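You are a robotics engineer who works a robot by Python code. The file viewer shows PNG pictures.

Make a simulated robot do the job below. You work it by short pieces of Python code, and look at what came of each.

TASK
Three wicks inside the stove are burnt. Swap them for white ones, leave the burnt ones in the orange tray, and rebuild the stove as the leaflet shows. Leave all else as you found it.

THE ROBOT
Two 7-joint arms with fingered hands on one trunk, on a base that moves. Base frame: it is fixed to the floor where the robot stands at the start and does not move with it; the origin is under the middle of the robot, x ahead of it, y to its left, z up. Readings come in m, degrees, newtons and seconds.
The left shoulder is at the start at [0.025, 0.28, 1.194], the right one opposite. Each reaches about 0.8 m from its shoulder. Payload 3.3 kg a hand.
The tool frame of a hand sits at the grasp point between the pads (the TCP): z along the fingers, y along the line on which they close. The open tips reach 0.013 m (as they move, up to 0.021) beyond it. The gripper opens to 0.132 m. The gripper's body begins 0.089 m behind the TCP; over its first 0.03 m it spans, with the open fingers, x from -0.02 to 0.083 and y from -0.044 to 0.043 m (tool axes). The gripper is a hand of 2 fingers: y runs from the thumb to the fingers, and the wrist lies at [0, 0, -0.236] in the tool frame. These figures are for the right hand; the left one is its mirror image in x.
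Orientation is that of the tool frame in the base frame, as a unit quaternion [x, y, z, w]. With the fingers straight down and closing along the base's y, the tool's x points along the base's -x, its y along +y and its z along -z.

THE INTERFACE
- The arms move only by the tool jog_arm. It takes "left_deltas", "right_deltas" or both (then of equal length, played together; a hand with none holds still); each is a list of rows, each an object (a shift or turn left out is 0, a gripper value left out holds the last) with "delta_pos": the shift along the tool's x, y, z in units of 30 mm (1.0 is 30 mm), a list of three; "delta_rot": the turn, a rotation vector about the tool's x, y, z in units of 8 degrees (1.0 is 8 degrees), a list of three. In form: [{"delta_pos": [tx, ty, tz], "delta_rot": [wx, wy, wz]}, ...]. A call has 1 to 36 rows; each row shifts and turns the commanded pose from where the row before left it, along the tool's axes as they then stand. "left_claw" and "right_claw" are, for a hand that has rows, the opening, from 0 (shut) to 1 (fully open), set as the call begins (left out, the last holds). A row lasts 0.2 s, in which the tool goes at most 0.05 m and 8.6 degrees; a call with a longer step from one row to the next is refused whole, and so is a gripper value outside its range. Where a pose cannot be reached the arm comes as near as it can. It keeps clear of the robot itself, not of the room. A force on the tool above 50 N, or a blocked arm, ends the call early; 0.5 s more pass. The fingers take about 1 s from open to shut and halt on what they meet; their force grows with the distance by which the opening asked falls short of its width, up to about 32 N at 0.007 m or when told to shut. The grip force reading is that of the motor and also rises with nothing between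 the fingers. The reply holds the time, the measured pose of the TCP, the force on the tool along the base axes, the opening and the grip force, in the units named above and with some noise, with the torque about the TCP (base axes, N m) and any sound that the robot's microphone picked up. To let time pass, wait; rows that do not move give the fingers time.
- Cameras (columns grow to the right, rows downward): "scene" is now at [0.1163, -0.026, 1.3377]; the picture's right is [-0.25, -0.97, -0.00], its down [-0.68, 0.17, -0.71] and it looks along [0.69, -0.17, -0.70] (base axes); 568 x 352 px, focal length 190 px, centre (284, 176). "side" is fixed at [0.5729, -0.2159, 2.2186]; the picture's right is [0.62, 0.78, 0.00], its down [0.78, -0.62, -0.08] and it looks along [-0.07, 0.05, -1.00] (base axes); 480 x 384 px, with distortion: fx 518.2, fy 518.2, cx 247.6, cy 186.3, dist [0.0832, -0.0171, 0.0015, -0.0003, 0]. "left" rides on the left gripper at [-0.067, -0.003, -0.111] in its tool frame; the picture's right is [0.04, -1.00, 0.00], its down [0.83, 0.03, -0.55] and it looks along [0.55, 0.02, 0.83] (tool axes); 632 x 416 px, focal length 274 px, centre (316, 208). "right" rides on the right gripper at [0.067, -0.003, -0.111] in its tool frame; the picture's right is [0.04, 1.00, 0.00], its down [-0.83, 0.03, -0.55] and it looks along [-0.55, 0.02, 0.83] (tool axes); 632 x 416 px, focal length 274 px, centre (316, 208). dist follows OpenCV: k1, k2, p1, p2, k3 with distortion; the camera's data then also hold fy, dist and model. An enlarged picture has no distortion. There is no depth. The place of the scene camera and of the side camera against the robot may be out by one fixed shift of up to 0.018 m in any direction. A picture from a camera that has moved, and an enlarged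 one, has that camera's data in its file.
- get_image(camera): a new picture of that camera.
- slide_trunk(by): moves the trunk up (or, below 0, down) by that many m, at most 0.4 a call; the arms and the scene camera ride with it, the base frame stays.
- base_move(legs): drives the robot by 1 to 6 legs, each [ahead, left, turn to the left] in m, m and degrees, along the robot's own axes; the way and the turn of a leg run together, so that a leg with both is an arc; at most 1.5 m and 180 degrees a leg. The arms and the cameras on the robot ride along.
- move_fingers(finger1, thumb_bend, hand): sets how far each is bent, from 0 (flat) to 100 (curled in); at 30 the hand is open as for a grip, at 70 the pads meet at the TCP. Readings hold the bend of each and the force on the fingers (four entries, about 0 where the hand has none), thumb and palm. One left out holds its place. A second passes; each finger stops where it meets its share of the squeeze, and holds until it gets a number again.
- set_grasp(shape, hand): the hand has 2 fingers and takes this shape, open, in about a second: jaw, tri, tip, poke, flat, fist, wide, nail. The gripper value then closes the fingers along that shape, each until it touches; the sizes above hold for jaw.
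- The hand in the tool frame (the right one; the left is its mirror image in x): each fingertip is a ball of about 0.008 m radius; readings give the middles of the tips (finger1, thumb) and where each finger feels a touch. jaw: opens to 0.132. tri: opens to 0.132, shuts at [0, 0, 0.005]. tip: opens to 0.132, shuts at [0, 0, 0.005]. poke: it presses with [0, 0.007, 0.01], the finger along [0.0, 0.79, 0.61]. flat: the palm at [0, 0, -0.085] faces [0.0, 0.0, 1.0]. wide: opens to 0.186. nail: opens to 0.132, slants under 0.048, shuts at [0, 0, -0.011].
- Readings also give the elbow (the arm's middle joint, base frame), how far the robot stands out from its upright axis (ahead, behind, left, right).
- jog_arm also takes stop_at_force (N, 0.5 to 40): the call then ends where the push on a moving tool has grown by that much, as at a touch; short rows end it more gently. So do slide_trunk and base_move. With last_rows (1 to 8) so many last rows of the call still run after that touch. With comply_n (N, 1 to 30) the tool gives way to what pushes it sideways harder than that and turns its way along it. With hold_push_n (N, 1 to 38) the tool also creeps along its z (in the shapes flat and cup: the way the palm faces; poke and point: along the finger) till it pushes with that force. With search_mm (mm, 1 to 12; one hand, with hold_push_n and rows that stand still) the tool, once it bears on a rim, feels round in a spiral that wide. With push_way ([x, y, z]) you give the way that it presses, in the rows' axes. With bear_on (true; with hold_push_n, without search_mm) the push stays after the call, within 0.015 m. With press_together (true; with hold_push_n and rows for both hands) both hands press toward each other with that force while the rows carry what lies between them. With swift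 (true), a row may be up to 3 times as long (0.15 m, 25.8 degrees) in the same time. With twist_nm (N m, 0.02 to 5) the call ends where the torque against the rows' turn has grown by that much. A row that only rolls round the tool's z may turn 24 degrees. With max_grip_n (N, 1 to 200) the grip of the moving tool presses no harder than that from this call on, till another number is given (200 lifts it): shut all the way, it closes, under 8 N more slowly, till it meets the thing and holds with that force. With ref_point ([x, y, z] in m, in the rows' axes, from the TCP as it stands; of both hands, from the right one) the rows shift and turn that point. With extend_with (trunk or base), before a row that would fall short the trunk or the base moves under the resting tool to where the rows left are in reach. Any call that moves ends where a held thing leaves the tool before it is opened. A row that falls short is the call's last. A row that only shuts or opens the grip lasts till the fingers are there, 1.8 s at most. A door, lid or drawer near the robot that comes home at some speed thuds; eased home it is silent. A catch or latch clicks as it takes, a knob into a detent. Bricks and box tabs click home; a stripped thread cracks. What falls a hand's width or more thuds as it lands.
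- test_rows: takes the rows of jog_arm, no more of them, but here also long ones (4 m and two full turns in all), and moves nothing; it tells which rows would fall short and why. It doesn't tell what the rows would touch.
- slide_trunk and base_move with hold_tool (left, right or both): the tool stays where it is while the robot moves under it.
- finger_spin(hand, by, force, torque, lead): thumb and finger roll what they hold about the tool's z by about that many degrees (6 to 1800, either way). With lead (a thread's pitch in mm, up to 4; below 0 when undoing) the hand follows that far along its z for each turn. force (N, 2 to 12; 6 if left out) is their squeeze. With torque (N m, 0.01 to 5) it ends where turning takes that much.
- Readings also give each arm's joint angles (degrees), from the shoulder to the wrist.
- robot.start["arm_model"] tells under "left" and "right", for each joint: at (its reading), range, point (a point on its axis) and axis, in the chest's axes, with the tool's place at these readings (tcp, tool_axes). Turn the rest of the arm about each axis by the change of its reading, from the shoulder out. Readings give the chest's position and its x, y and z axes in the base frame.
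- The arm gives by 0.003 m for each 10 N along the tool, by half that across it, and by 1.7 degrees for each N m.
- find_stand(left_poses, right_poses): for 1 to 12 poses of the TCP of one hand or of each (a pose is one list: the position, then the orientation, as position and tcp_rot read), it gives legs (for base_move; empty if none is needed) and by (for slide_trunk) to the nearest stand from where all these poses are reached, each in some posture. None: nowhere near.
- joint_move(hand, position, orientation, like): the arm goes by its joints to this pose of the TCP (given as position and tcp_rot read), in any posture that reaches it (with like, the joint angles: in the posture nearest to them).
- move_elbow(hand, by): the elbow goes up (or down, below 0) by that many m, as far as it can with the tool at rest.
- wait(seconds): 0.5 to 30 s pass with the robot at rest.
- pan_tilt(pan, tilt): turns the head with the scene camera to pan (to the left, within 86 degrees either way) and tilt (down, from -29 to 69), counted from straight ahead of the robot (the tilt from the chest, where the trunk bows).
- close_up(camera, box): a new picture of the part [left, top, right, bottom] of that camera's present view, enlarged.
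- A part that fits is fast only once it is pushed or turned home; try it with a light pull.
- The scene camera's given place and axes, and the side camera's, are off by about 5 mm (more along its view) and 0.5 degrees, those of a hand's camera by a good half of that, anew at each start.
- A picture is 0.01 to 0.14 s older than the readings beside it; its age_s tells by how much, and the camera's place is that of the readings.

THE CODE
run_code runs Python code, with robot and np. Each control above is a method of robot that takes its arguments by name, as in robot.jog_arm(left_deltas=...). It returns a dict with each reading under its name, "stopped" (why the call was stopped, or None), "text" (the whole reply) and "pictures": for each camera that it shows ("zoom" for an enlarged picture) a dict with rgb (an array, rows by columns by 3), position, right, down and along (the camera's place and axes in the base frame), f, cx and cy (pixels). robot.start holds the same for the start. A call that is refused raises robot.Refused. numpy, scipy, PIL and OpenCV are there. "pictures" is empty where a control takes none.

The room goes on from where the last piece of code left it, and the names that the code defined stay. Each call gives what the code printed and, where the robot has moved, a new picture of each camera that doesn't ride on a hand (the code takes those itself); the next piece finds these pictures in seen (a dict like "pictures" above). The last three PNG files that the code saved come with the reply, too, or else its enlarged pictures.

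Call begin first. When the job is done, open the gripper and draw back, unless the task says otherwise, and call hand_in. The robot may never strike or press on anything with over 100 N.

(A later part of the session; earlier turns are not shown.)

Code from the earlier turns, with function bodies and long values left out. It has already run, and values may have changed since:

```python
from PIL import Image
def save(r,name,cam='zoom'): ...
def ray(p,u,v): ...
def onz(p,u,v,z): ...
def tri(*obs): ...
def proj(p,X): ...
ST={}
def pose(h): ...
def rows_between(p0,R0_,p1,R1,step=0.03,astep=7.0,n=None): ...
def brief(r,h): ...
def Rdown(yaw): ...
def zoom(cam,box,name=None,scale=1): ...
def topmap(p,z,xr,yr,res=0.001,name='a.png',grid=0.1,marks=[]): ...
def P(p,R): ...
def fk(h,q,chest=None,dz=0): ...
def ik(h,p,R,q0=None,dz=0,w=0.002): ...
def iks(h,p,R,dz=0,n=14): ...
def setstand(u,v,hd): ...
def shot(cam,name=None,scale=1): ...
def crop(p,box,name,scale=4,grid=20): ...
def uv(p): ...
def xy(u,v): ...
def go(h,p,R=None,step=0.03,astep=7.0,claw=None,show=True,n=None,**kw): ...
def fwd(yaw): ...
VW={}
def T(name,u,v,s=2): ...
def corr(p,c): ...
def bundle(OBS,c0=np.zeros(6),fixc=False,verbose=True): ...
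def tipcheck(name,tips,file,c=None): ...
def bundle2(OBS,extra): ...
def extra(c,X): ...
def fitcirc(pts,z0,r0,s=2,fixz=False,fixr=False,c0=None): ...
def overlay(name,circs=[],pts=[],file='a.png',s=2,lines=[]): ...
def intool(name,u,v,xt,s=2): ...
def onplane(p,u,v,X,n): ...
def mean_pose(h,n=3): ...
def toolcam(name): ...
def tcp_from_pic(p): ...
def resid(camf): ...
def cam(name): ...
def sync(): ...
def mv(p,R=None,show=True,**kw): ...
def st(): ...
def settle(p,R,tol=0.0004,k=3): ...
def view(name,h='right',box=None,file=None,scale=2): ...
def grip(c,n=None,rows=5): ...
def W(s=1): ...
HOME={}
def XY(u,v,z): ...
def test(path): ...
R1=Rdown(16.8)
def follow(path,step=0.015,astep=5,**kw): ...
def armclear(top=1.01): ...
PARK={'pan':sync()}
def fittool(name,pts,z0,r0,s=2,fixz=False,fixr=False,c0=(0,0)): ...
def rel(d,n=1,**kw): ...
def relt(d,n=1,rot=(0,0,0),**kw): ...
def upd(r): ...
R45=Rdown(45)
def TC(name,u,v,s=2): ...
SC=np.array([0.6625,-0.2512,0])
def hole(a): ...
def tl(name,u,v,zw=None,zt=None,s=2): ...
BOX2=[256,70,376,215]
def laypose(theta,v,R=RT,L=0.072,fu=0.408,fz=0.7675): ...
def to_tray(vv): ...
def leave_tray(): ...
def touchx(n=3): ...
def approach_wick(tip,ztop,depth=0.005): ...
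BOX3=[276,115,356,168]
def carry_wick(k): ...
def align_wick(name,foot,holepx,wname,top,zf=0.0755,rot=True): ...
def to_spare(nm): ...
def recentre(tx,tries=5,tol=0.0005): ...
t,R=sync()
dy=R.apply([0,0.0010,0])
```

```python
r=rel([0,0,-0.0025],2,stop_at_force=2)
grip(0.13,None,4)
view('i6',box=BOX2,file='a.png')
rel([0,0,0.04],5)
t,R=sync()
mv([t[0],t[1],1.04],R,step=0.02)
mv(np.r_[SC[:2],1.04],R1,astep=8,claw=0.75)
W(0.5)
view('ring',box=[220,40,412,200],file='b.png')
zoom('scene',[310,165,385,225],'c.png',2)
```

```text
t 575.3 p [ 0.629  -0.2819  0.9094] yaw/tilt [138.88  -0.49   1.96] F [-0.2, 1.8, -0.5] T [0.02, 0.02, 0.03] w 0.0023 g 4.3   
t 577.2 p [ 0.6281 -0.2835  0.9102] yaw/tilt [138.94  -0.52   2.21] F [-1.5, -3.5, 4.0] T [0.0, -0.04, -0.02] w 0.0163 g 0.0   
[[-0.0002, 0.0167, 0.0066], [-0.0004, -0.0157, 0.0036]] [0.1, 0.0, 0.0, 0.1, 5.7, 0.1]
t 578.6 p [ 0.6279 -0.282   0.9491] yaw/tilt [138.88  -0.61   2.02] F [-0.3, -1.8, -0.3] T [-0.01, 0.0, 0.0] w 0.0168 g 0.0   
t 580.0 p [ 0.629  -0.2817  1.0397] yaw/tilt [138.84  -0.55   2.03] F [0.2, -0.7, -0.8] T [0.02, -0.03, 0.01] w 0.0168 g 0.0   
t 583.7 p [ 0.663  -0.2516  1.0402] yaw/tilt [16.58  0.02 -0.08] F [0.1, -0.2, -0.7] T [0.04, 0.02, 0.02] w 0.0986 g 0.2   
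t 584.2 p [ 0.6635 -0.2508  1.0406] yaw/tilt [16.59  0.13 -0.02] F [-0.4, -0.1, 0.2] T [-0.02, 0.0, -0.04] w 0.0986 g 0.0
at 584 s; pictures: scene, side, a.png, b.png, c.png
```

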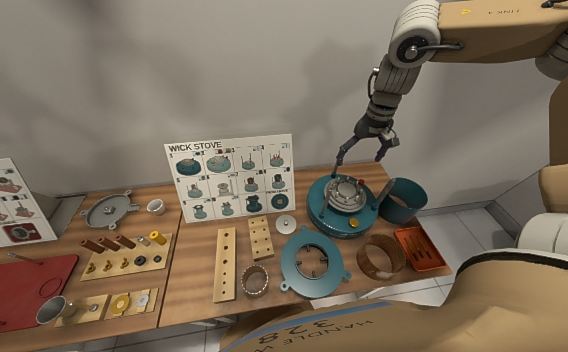

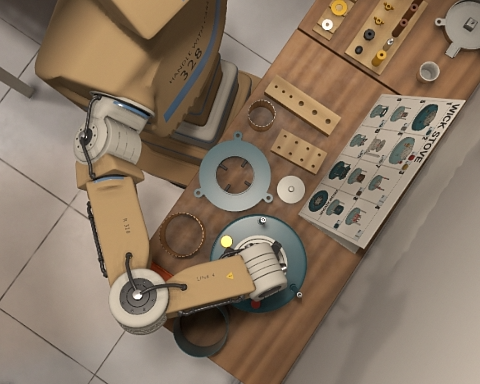

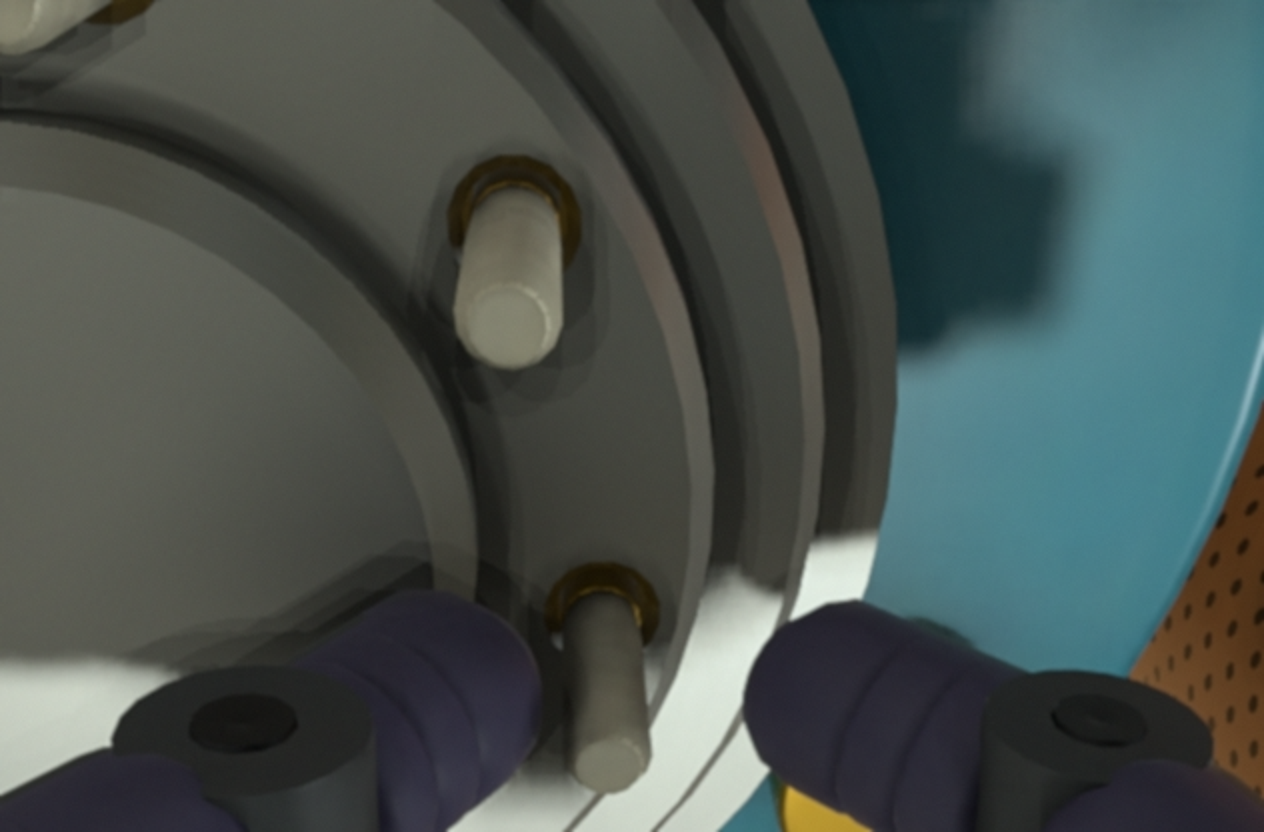

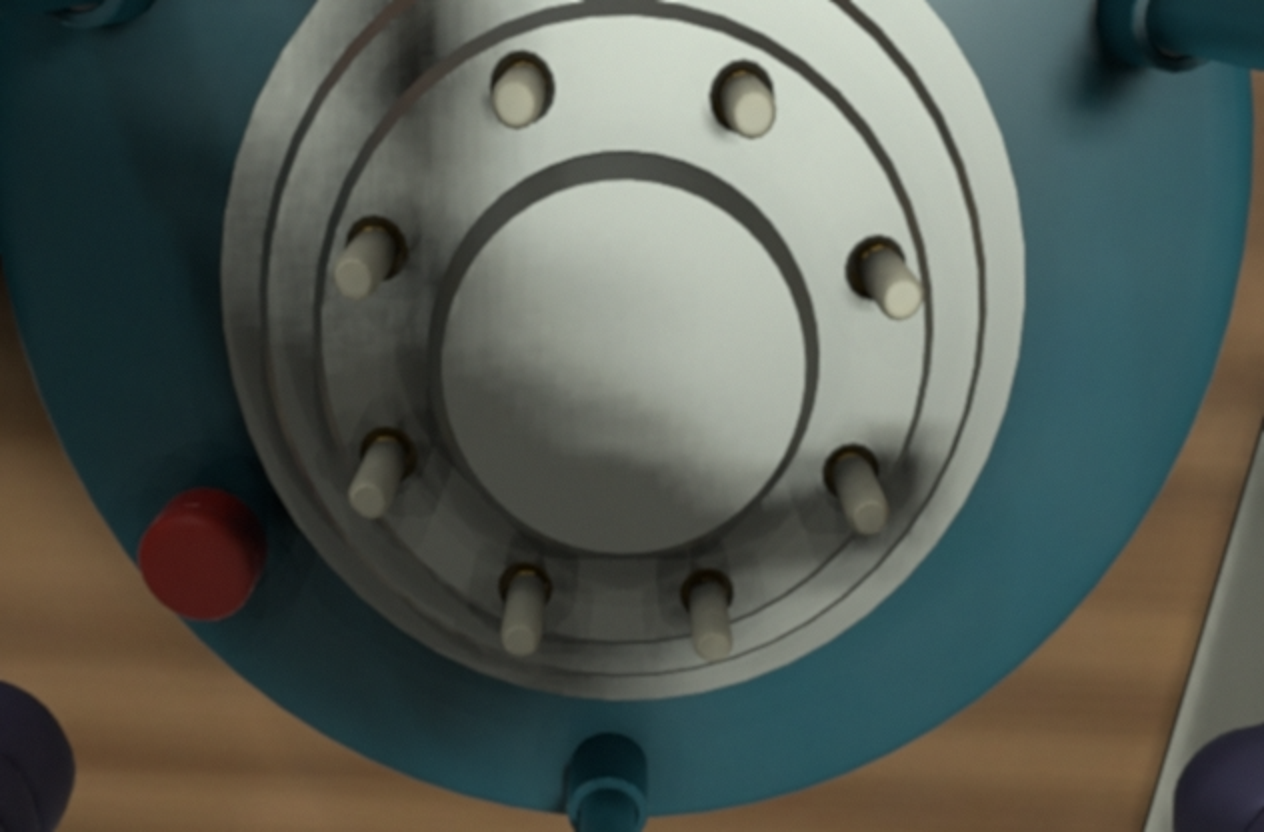

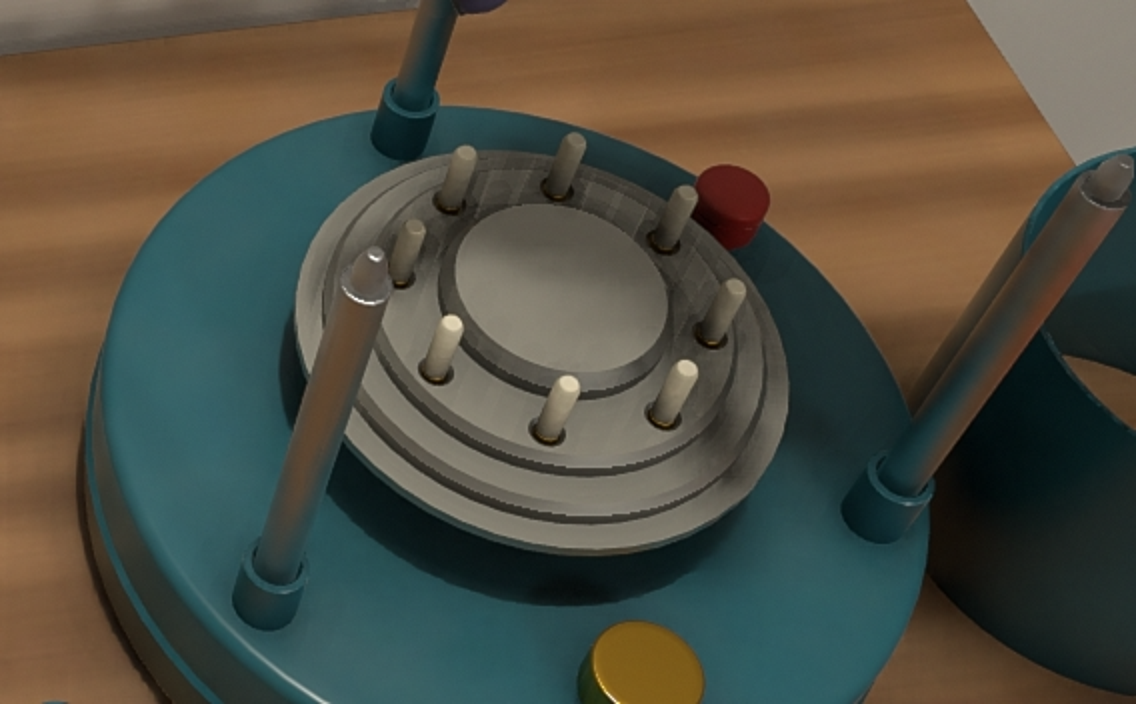

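```python
for k,v in HOME.items(): print('HOME',k,v[0] if isinstance(v,tuple) else v)
for k,v in PARK.items(): print('PARK',k,v[0] if isinstance(v,tuple) else v)
for k in VW:
    if k.startswith(('is','di','os','ca','pl','pan','w')): print(k,VW[k]['tcp'][0] if 'tcp' in VW[k] else None,round(VW[k]['f']),round(VW[k]['cx']),round(VW[k]['cy']))
fittool('ring',[(442,368),(625,180),(805,365),(500,230),(750,232),(500,502),(750,500),(622,551)],0.1446,0.031)
def save(name,file,scale=2):
    im=Image.fromarray(np.asarray(VW[name]['rgb']).astype('uint8'));im.resize((int(im.width*scale),int(im.height*scale)),Image.BICUBIC).save(file)
save('isl_g','a.png');save('isl_p','b.png');save('isl_p2','c.png')
```

```text
HOME pan [ 0.6806 -0.3074  1.0273]
HOME plate [ 0.6642 -0.2501  1.0097]
HOME cas [ 0.6639 -0.2503  0.9781]
HOME osl [ 0.6637 -0.2498  0.9615]
HOME disc [ 0.663  -0.2508  0.976 ]
HOME isl [ 0.6621 -0.25    0.9528]
HOME w1 [ 0.6272 -0.2817  0.9084]
HOME w2 [ 0.6327 -0.2179  0.9092]
HOME w3 [ 0.7082 -0.2564  0.9099]
PARK pan [ 0.4561 -0.2072  0.7944]
PARK plate [ 0.4391 -0.1486  0.8096]
PARK cas [ 0.6921 -0.4679  0.8713]
PARK osl [ 0.4767 -0.3613  0.8456]
PARK disc [ 0.5617 -0.0481  0.7837]
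PARK isl [0.3525 0.0118 0.8282]
w0 [ 0.6636 -0.2529  1.0511] 274 316 208
w1 [ 0.6636 -0.2529  1.0511] 866 51 311
w2 [ 0.6636 -0.2529  1.0511] 866 619 311
w3 [ 0.6814 -0.3092  1.0489] 745 316 266
w4 [ 0.6811 -0.3074  1.0277] 745 316 266
pan_g [ 0.6806 -0.3074  1.0273] 274 316 208
pan_l [ 0.6811 -0.3081  1.0538] 274 316 208
pan_p [ 0.4561 -0.2072  0.7944] 745 316 266
pan_p2 [ 0.4568 -0.2069  0.8449] 274 316 208
pl0 [ 0.6645 -0.2529  1.0572] 414 316 315
pl1 [ 0.6639 -0.2505  1.0081] 414 316 254
plate_g [ 0.6642 -0.2501  1.0097] 274 316 208
plate_l [ 0.6635 -0.2503  1.0316] 274 316 208
plate_p [ 0.4391 -0.1486  0.8096] 274 316 208
plate_p2 [ 0.4386 -0.1487  0.8604] 274 316 208
ca0 [ 0.6453 -0.2576  1.0601] 414 316 315
ca1 [ 0.6402 -0.3499  1.0614] 414 316 269
ca2 [ 0.6632 -0.2508  1.0285] 274 316 208
ca3 [ 0.6637 -0.2523  0.9771] 274 316 208
cas_g [ 0.6639 -0.2503  0.9781] 274 316 208
cas_l [ 0.6628 -0.2517  0.9886] 274 316 208
cas_l2 [ 0.6633 -0.2513  1.1304] 274 316 208
cas_pg [ 0.6922 -0.4674  0.8716] 274 316 208
cas_p [ 0.6919 -0.4677  0.8713] 274 316 208
cas_p2 [ 0.6916 -0.4672  0.9215] 274 316 208
os0 [ 0.6642 -0.2532  0.9963] 274 316 208
os1 [ 0.6635 -0.2499  0.9616] 274 316 208
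osl_g [ 0.6637 -0.2498  0.9615] 274 316 208
osl_l [ 0.6643 -0.2525  0.9739] 274 316 208
osl_l2 [ 0.6621 -0.2509  1.0916] 274 316 208
osl_pg [ 0.4766 -0.3613  0.8458] 274 316 208
osl_p [ 0.4767 -0.3615  0.8454] 274 316 208
osl_p2 [ 0.4751 -0.362   0.8834] 274 316 208
di0 [ 0.6633 -0.2521  1.0018] 745 316 321
di1 [ 0.6629 -0.2507  0.9763] 745 316 321
disc_g [ 0.663  -0.2508  0.976 ] 274 316 208
disc_l [ 0.6632 -0.2517  1.0093] 274 316 208
disc_pg [ 0.5617 -0.0481  0.7837] 274 316 208
disc_p [ 0.5615 -0.0481  0.784 ] 745 316 321
disc_p2 [ 0.562  -0.0474  0.8143] 745 316 321
is0 [ 0.6644 -0.2497  0.991 ] 590 316 341
is1 [ 0.6622 -0.2501  0.9528] 535 316 309
isl_g [ 0.6621 -0.25    0.9528] 535 316 309
isl_l [ 0.6627 -0.2493  0.988 ] 535 316 309
isl_pg [0.3525 0.0118 0.8282] 274 316 208
isl_p [0.3524 0.0118 0.8283] 535 316 309
isl_p2 [0.3527 0.0123 0.8682] 535 316 309
tool c [ 0.0309 -0.0011  0.0232] r 0.0159 rms mm 0.04 world [ 0.6342 -0.2607  1.0175]
at 584 s; pictures: a.png, b.png, c.png
```

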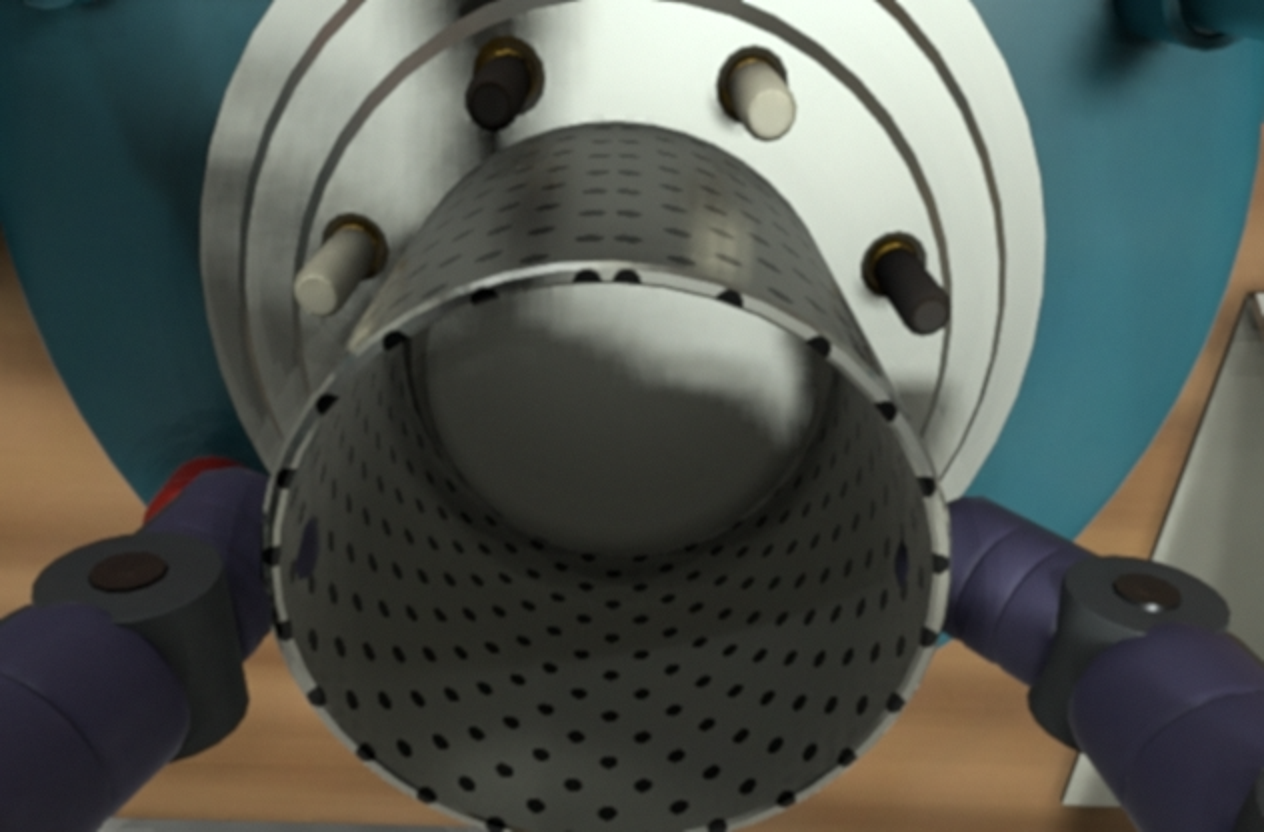

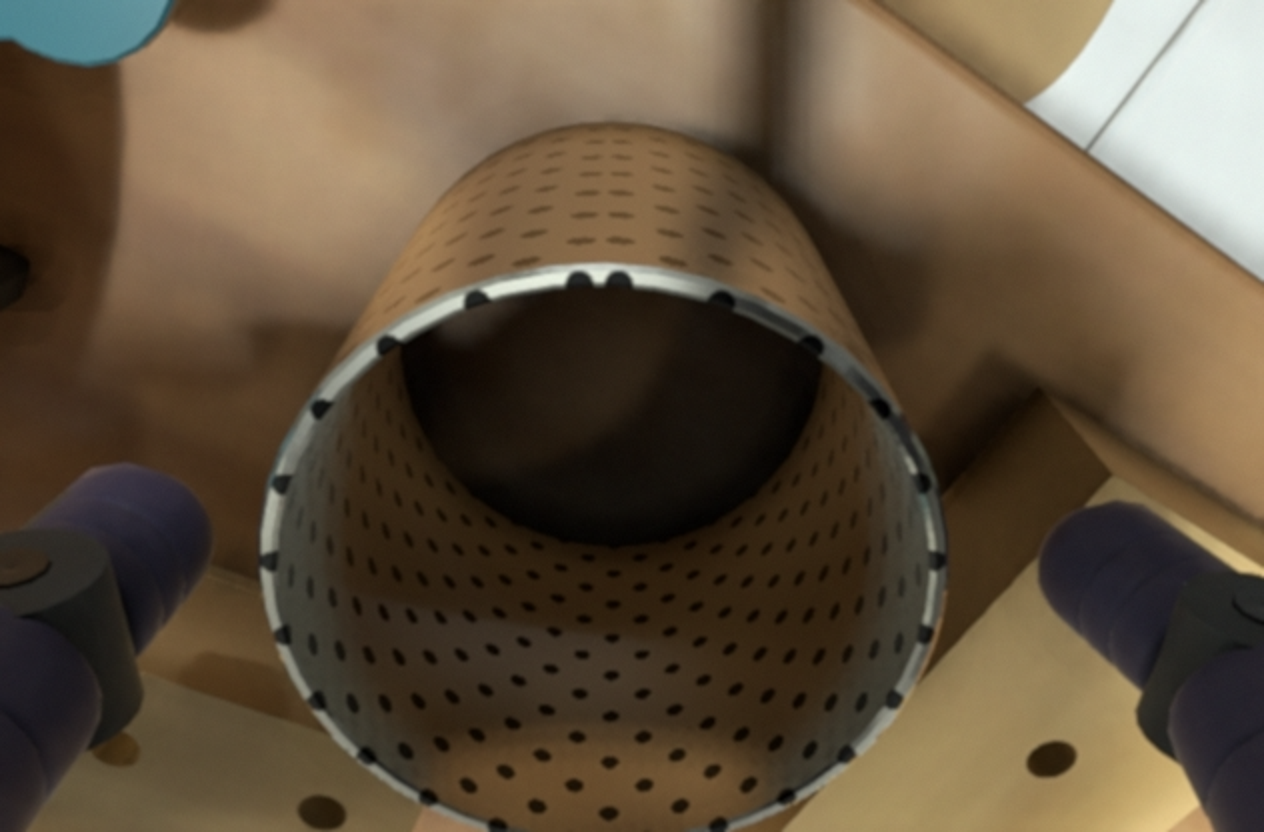

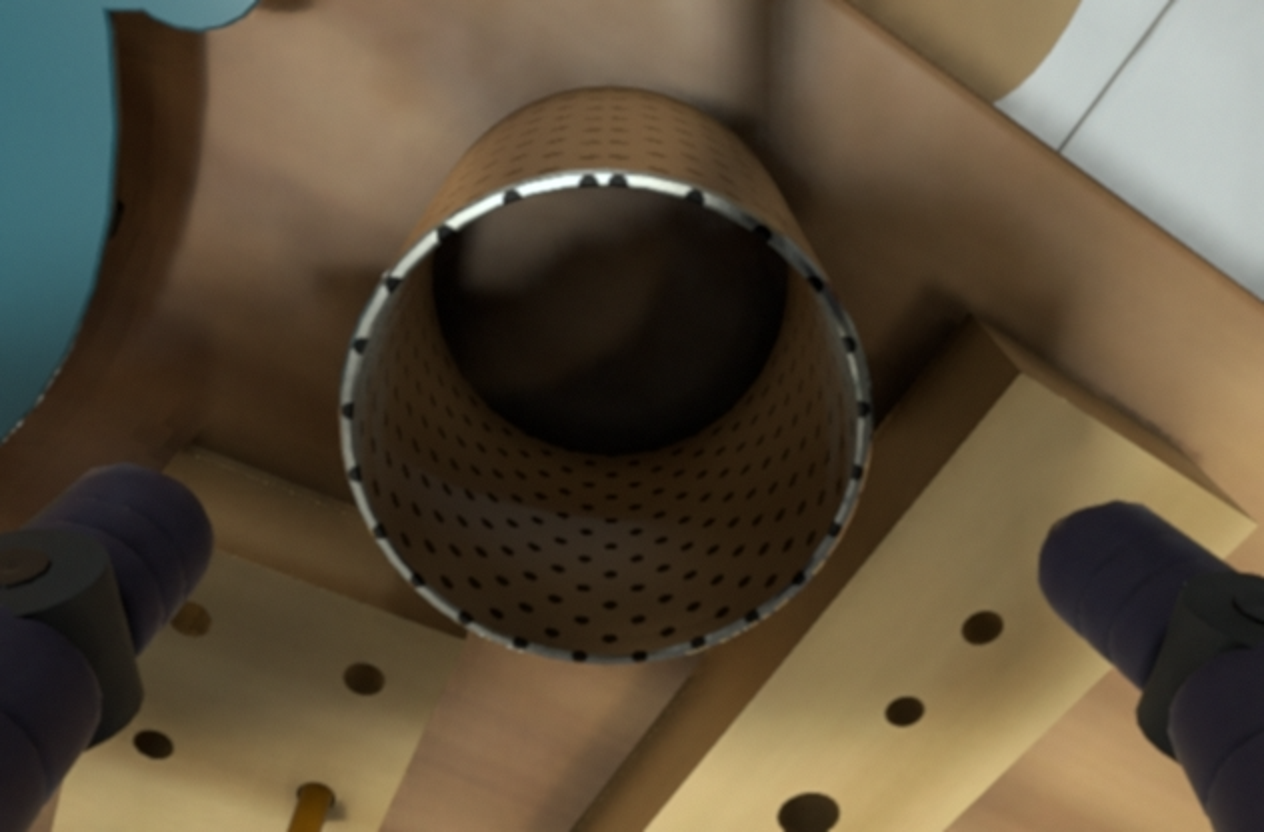

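```python
import cv2
BI=[200,50,432,263]
def cmp(a,b,file='a.png',s=2):
    def g(n):
        x=np.asarray(VW[n]['rgb']).astype(float).mean(2);x=cv2.resize(x,None,fx=s,fy=s,interpolation=cv2.INTER_CUBIC)
        x=np.log(np.clip(x,0,255)+15);x=cv2.GaussianBlur(x,(0,0),1.2)-cv2.GaussianBlur(x,(0,0),8);return np.clip(128+x*330,0,255)
    A,B=g(a),g(b);Image.fromarray(np.stack([A,B,B],-1).astype('uint8')).save(file)
P=PARK['isl'][0]
path=[(XY(0.45,-0.2,1.04),R1),(XY(0.42,-0.14,0.95),R1),(XY(0.34,-0.088,0.93),R45),(np.r_[P[:2],0.8682],R45)]
print(test(path))
ok=follow(path,step=0.025,astep=7);W(0.5)
view('n0',box=BI,file='b.png');cmp('isl_p2','n0')
```

```text
15 every row is in reach
right fingertips at the last pose, as now bent (base frame): [[0.31, 0.051, 0.862], [0.391, -0.03, 0.862]]
None
t 587.5 p [ 0.4862 -0.0622  1.0397] yaw/tilt [16.73  0.1  -0.18] F [0.7, 0.0, -0.6] T [0.01, 0.0, 0.0] w 0.0986 g 0.1   
t 588.8 p [ 0.4442 -0.012   0.9491] yaw/tilt [17.02 -0.    0.1 ] F [0.4, 0.1, -0.9] T [-0.03, -0.01, 0.02] w 0.0986 g 0.1   
t 590.1 p [0.3485 0.0135 0.9296] yaw/tilt [44.91 -0.17 -0.14] F [-0.3, -0.1, 0.2] T [-0.01, -0.02, 0.0] w 0.0986 g 0.1   
t 591.2 p [0.3544 0.0108 0.8675] yaw/tilt [45.1   0.21  0.08] F [-0.2, 0.5, -1.1] T [-0.01, 0.03, 0.0] w 0.0986 g 0.0   
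t 591.7 p [0.3544 0.0109 0.8679] yaw/tilt [45.07  0.16  0.09] F [-0.5, -0.7, 0.4] T [0.02, -0.01, -0.04] w 0.0986 g 0.1
at 592 s; pictures: scene, side, b.png, a.png
```

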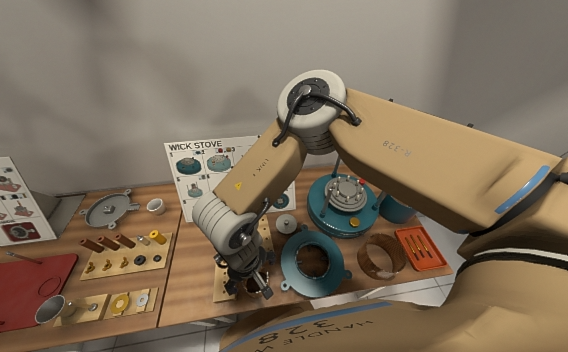

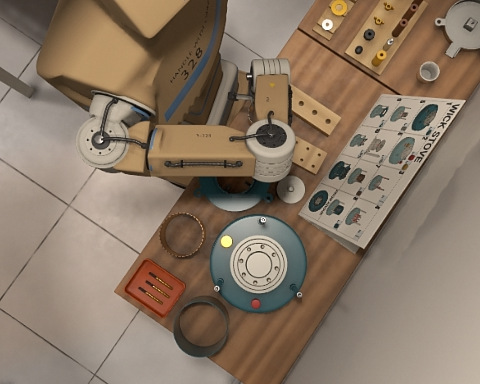

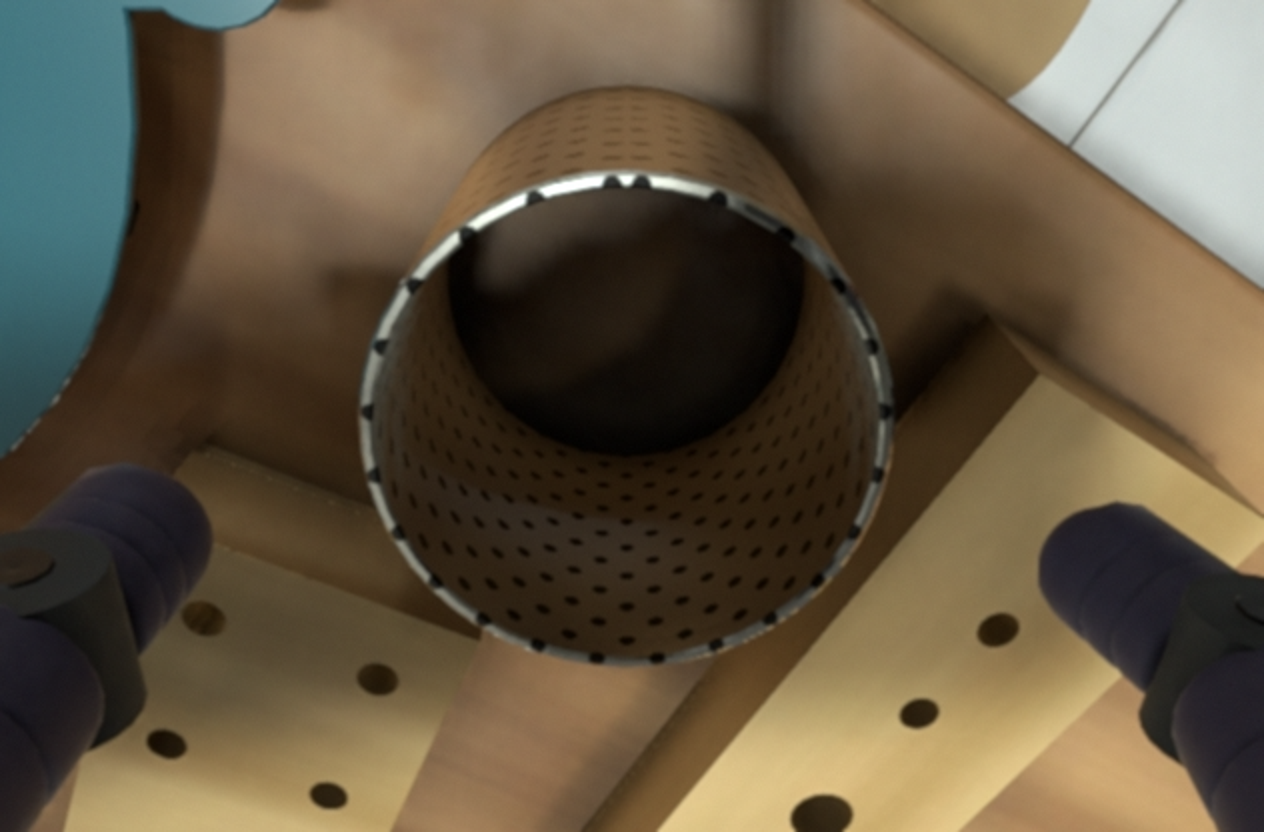

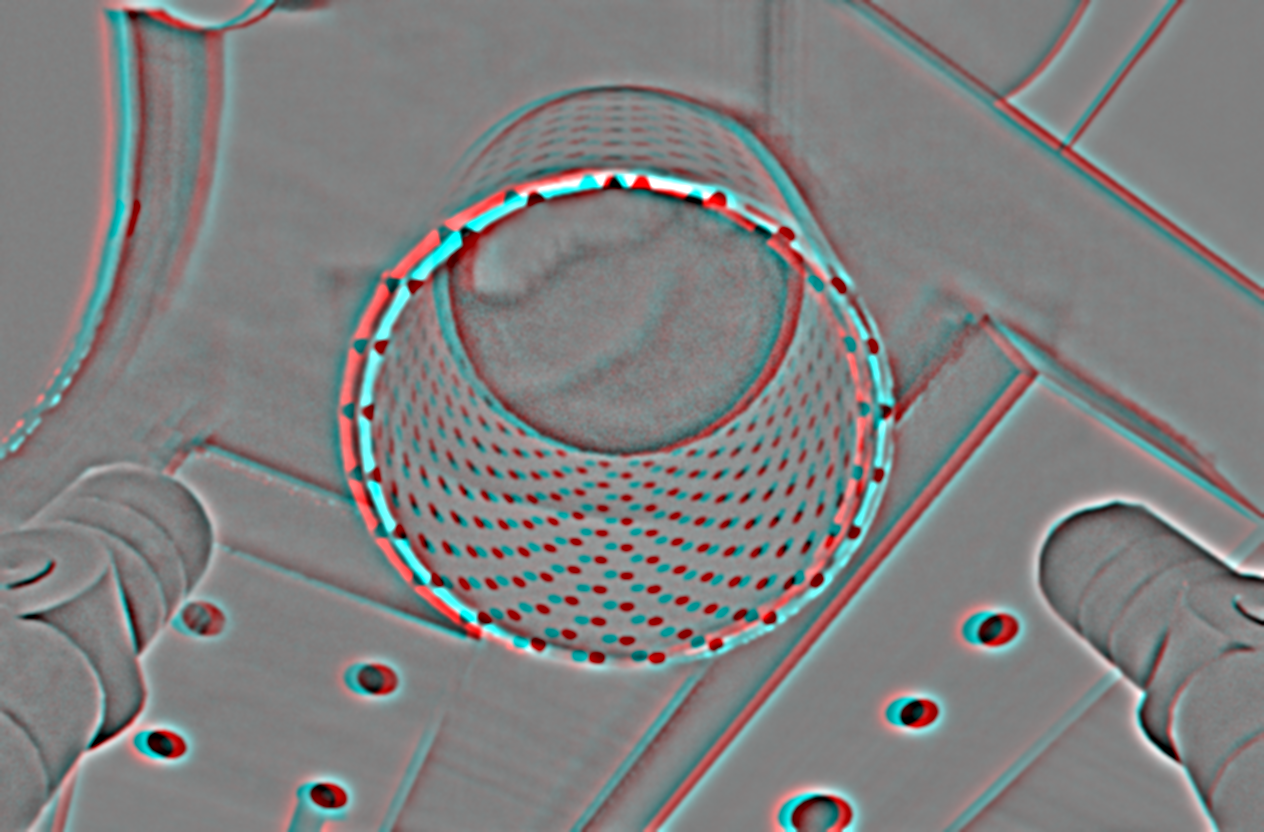

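```python
r=relt([0,0.0022,0.02],4,stop_at_force=3)
r=relt([0,0,0.0198],5,stop_at_force=3)
W(0.5)
view('n1',box=BI,file='b.png');cmp('isl_p','n1')
```

```text
t 592.9 p [0.3518 0.0129 0.848 ] yaw/tilt [45.03  0.23 -0.03] F [-0.8, -1.1, 0.0] T [0.02, -0.02, 0.0] w 0.0986 g 0.0   
t 594.2 p [0.3532 0.0133 0.8284] yaw/tilt [45.03  0.14  0.04] F [-1.1, 0.3, 0.3] T [-0.04, 0.0, -0.02] w 0.0986 g 0.2   
t 594.7 p [0.353  0.0133 0.8285] yaw/tilt [45.08  0.08  0.04] F [0.0, -0.1, -1.1] T [-0.04, 0.02, 0.01] w 0.0986 g 0.0
at 595 s; pictures: scene, side, b.png, a.png
```

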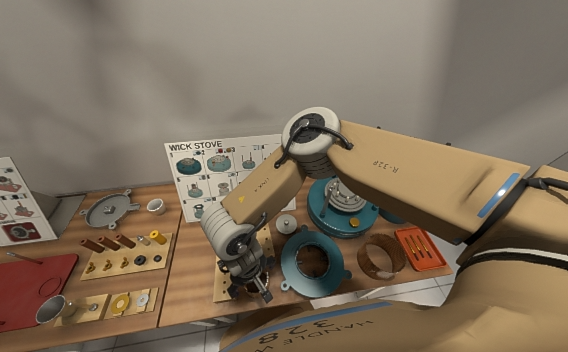

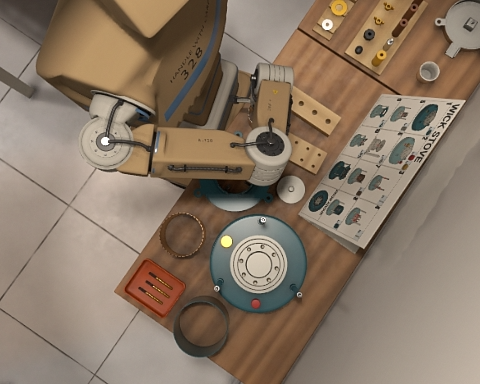

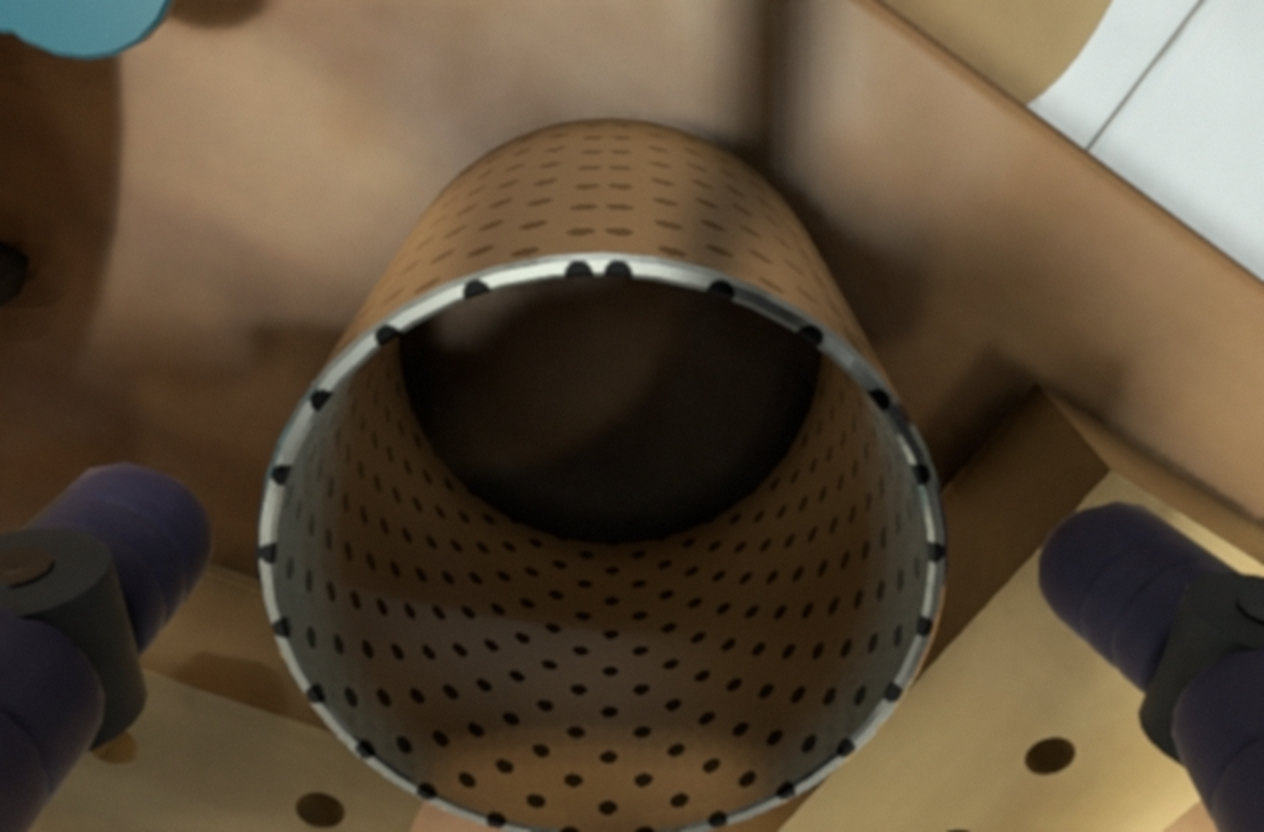

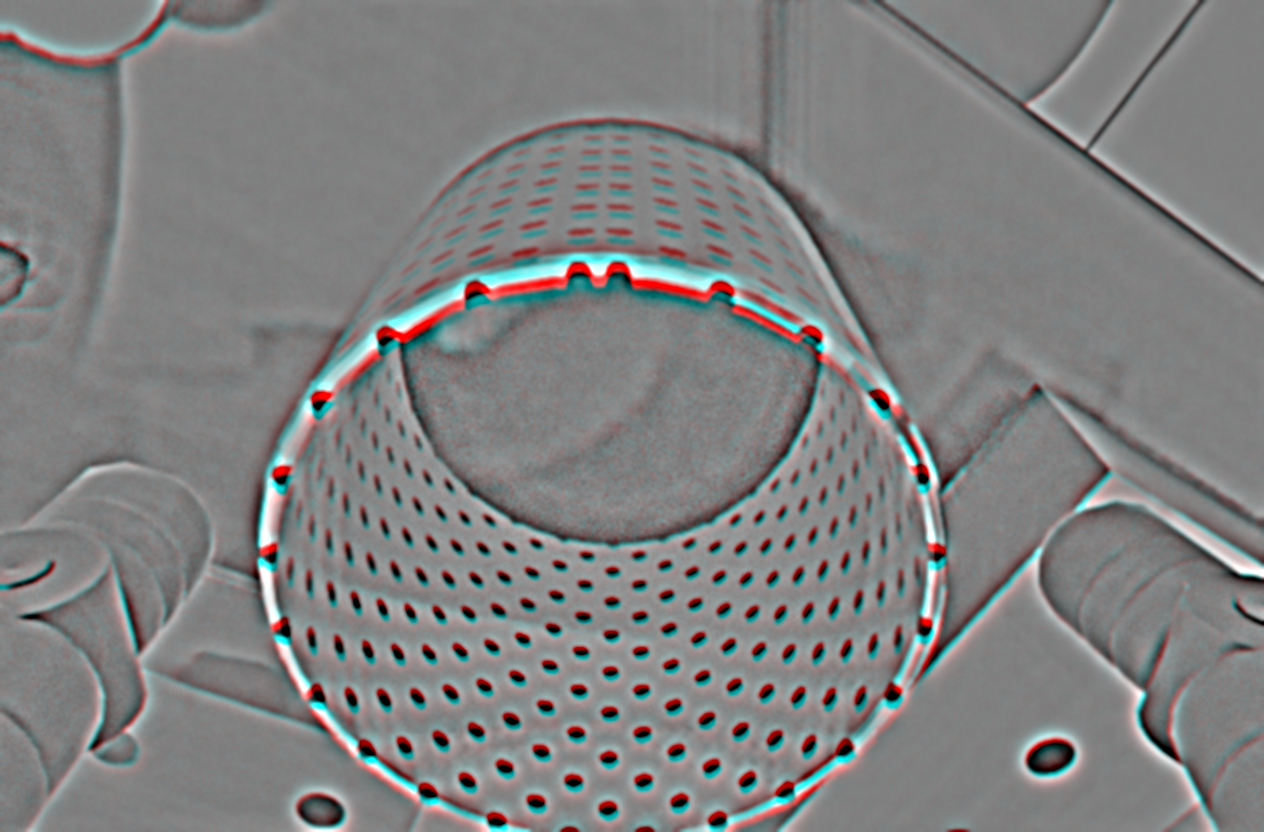

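```python
relt([0.001,0,0.0002],1)
grip(0,10,6);tx=touchx()
view('n2',box=BI);cmp('isl_g','n2')
r=rel([0,0,0.03],6,stop_at_force=5)
W(0.5)
view('n3',box=BI,file='b.png');print(ST.get('right_touch'))
```

```text
t 595.4 p [0.3515 0.0122 0.8275] yaw/tilt [45.12  0.1   0.05] F [-0.1, 0.8, 0.7] T [0.0, -0.05, 0.01] w 0.0986 g 0.0   
t 598.1 p [0.3515 0.0123 0.8273] yaw/tilt [45.11  0.1   0.05] F [0.2, 0.3, 0.1] T [-0.02, 0.0, 0.01] w 0.0684 g 10.2   
[[-0.001, 0.0385, 0.0045], [0.0, -0.046, 0.0048]] [9.5, 0.0, 0.0, 0.1, 9.5, 0.0]
touch mean [ 0.0009  0.0342  0.0048 -0.0008 -0.04    0.0039] x [ 0.0009 -0.0011  0.0011 -0.0005  0.0008 -0.0008] w 0.0684 g 9.9
t 601.3 p [0.352  0.0113 0.8583] yaw/tilt [45.07  0.18  0.04] F [0.6, 0.0, -1.0] T [-0.01, -0.02, 0.0] w 0.0684 g 9.6   
t 601.8 p [0.3521 0.0112 0.8582] yaw/tilt [45.06  0.19  0.01] F [-0.2, 0.5, -1.3] T [0.01, -0.01, 0.01] w 0.0684 g 10.1   
[[0.0015, 0.0336, 0.005], [-0.0006, -0.04, 0.0039]]
at 602 s; pictures: scene, side, a.png, b.png
```

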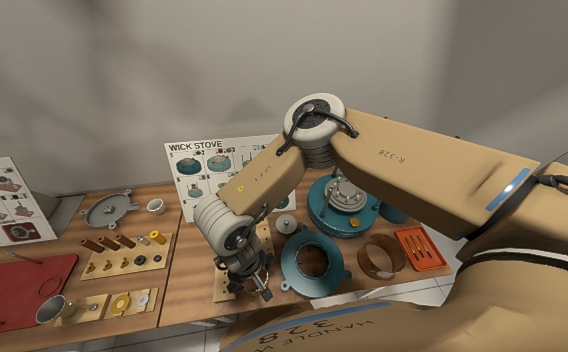

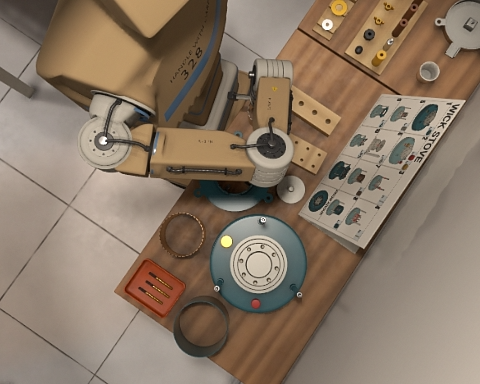

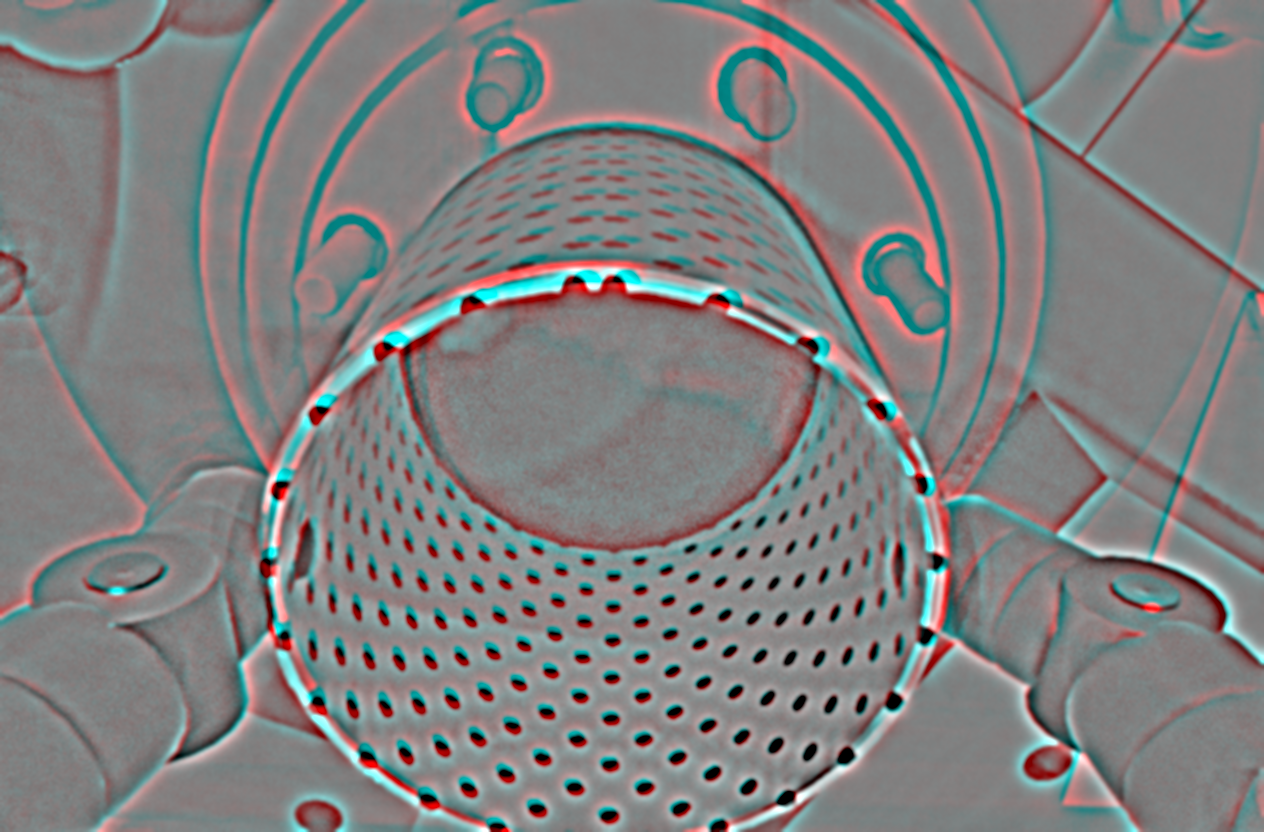

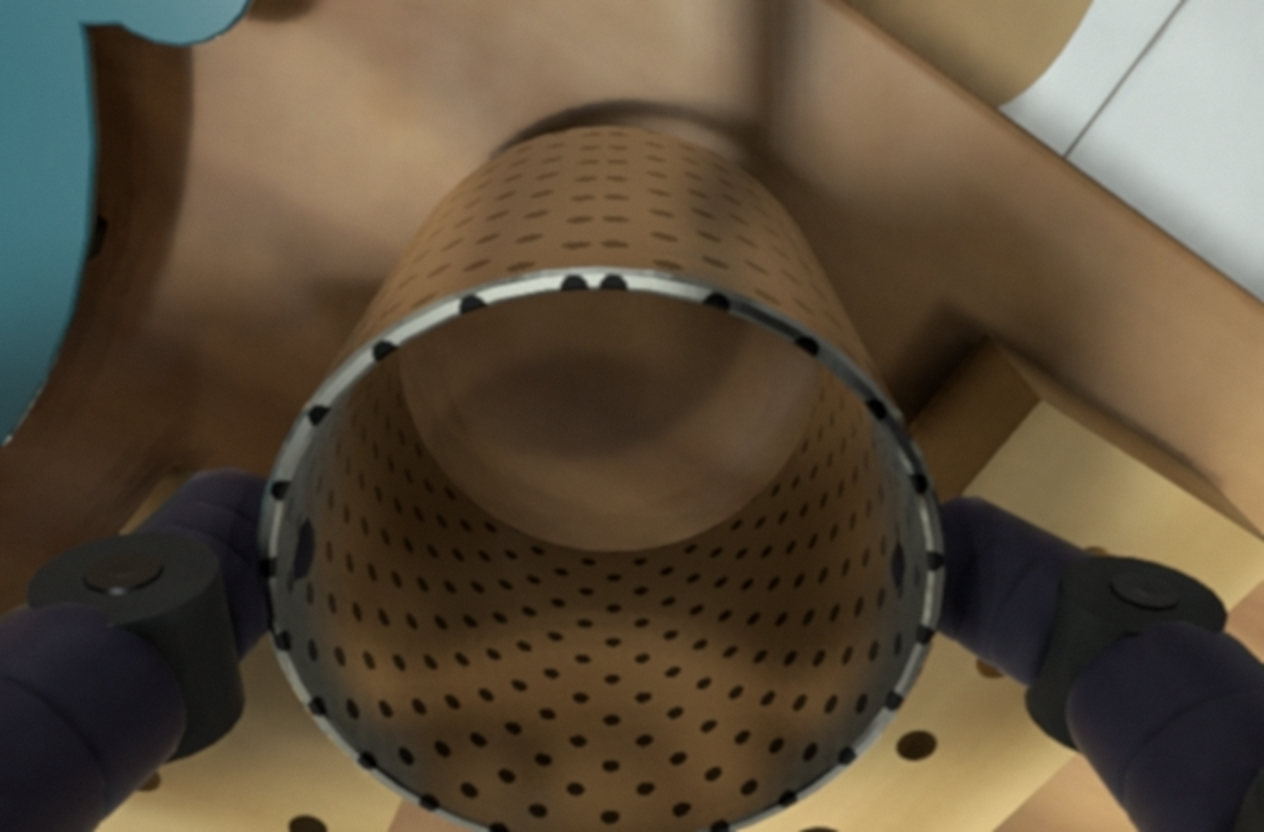

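```python
H=VW['isl_l']['tcp'][0]
path=[(XY(0.34,-0.088,0.93),R45),(XY(0.42,-0.14,0.97),R1),(XY(0.44,-0.19,1.09),R1),(np.r_[H[:2],1.09],R1)]
ok=follow(path,step=0.02,astep=5)
if ok: mv(np.r_[H[:2],0.99],R1,step=0.008,stop_at_force=3)
W(0.5)
view('n4',box=BI,file='b.png');cmp('isl_l','n4')
```

```text
t 603.1 p [0.3498 0.0136 0.9294] yaw/tilt [44.87 -0.03  0.05] F [-0.5, 0.1, -0.5] T [-0.02, -0.01, 0.04] w 0.0683 g 9.5   
t 604.8 p [ 0.4439 -0.0136  0.9699] yaw/tilt [16.81 -0.21 -0.04] F [-1.1, -0.5, 0.0] T [0.0, -0.02, -0.01] w 0.0683 g 10.2   
t 606.6 p [ 0.4757 -0.0566  1.0912] yaw/tilt [17.   -0.04  0.34] F [-0.2, -0.1, 0.0] T [0.03, -0.01, -0.02] w 0.0683 g 10.3   
t 610.5 p [ 0.6625 -0.2478  1.0893] yaw/tilt [16.94 -0.11 -0.14] F [-0.6, -0.7, -1.3] T [0.02, 0.0, 0.01] w 0.0684 g 9.2   
t 614.9 p [ 0.6621 -0.2512  0.9904] yaw/tilt [16.35  0.34 -0.1 ] F [0.3, -1.0, -0.7] T [-0.01, -0.01, 0.01] w 0.0684 g 10.3   
t 615.4 p [ 0.6624 -0.25    0.9909] yaw/tilt [16.57  0.51 -0.04] F [0.3, -0.1, 0.2] T [0.0, 0.01, 0.0] w 0.0684 g 10.0
at 615 s; pictures: scene, side, b.png, a.png
```

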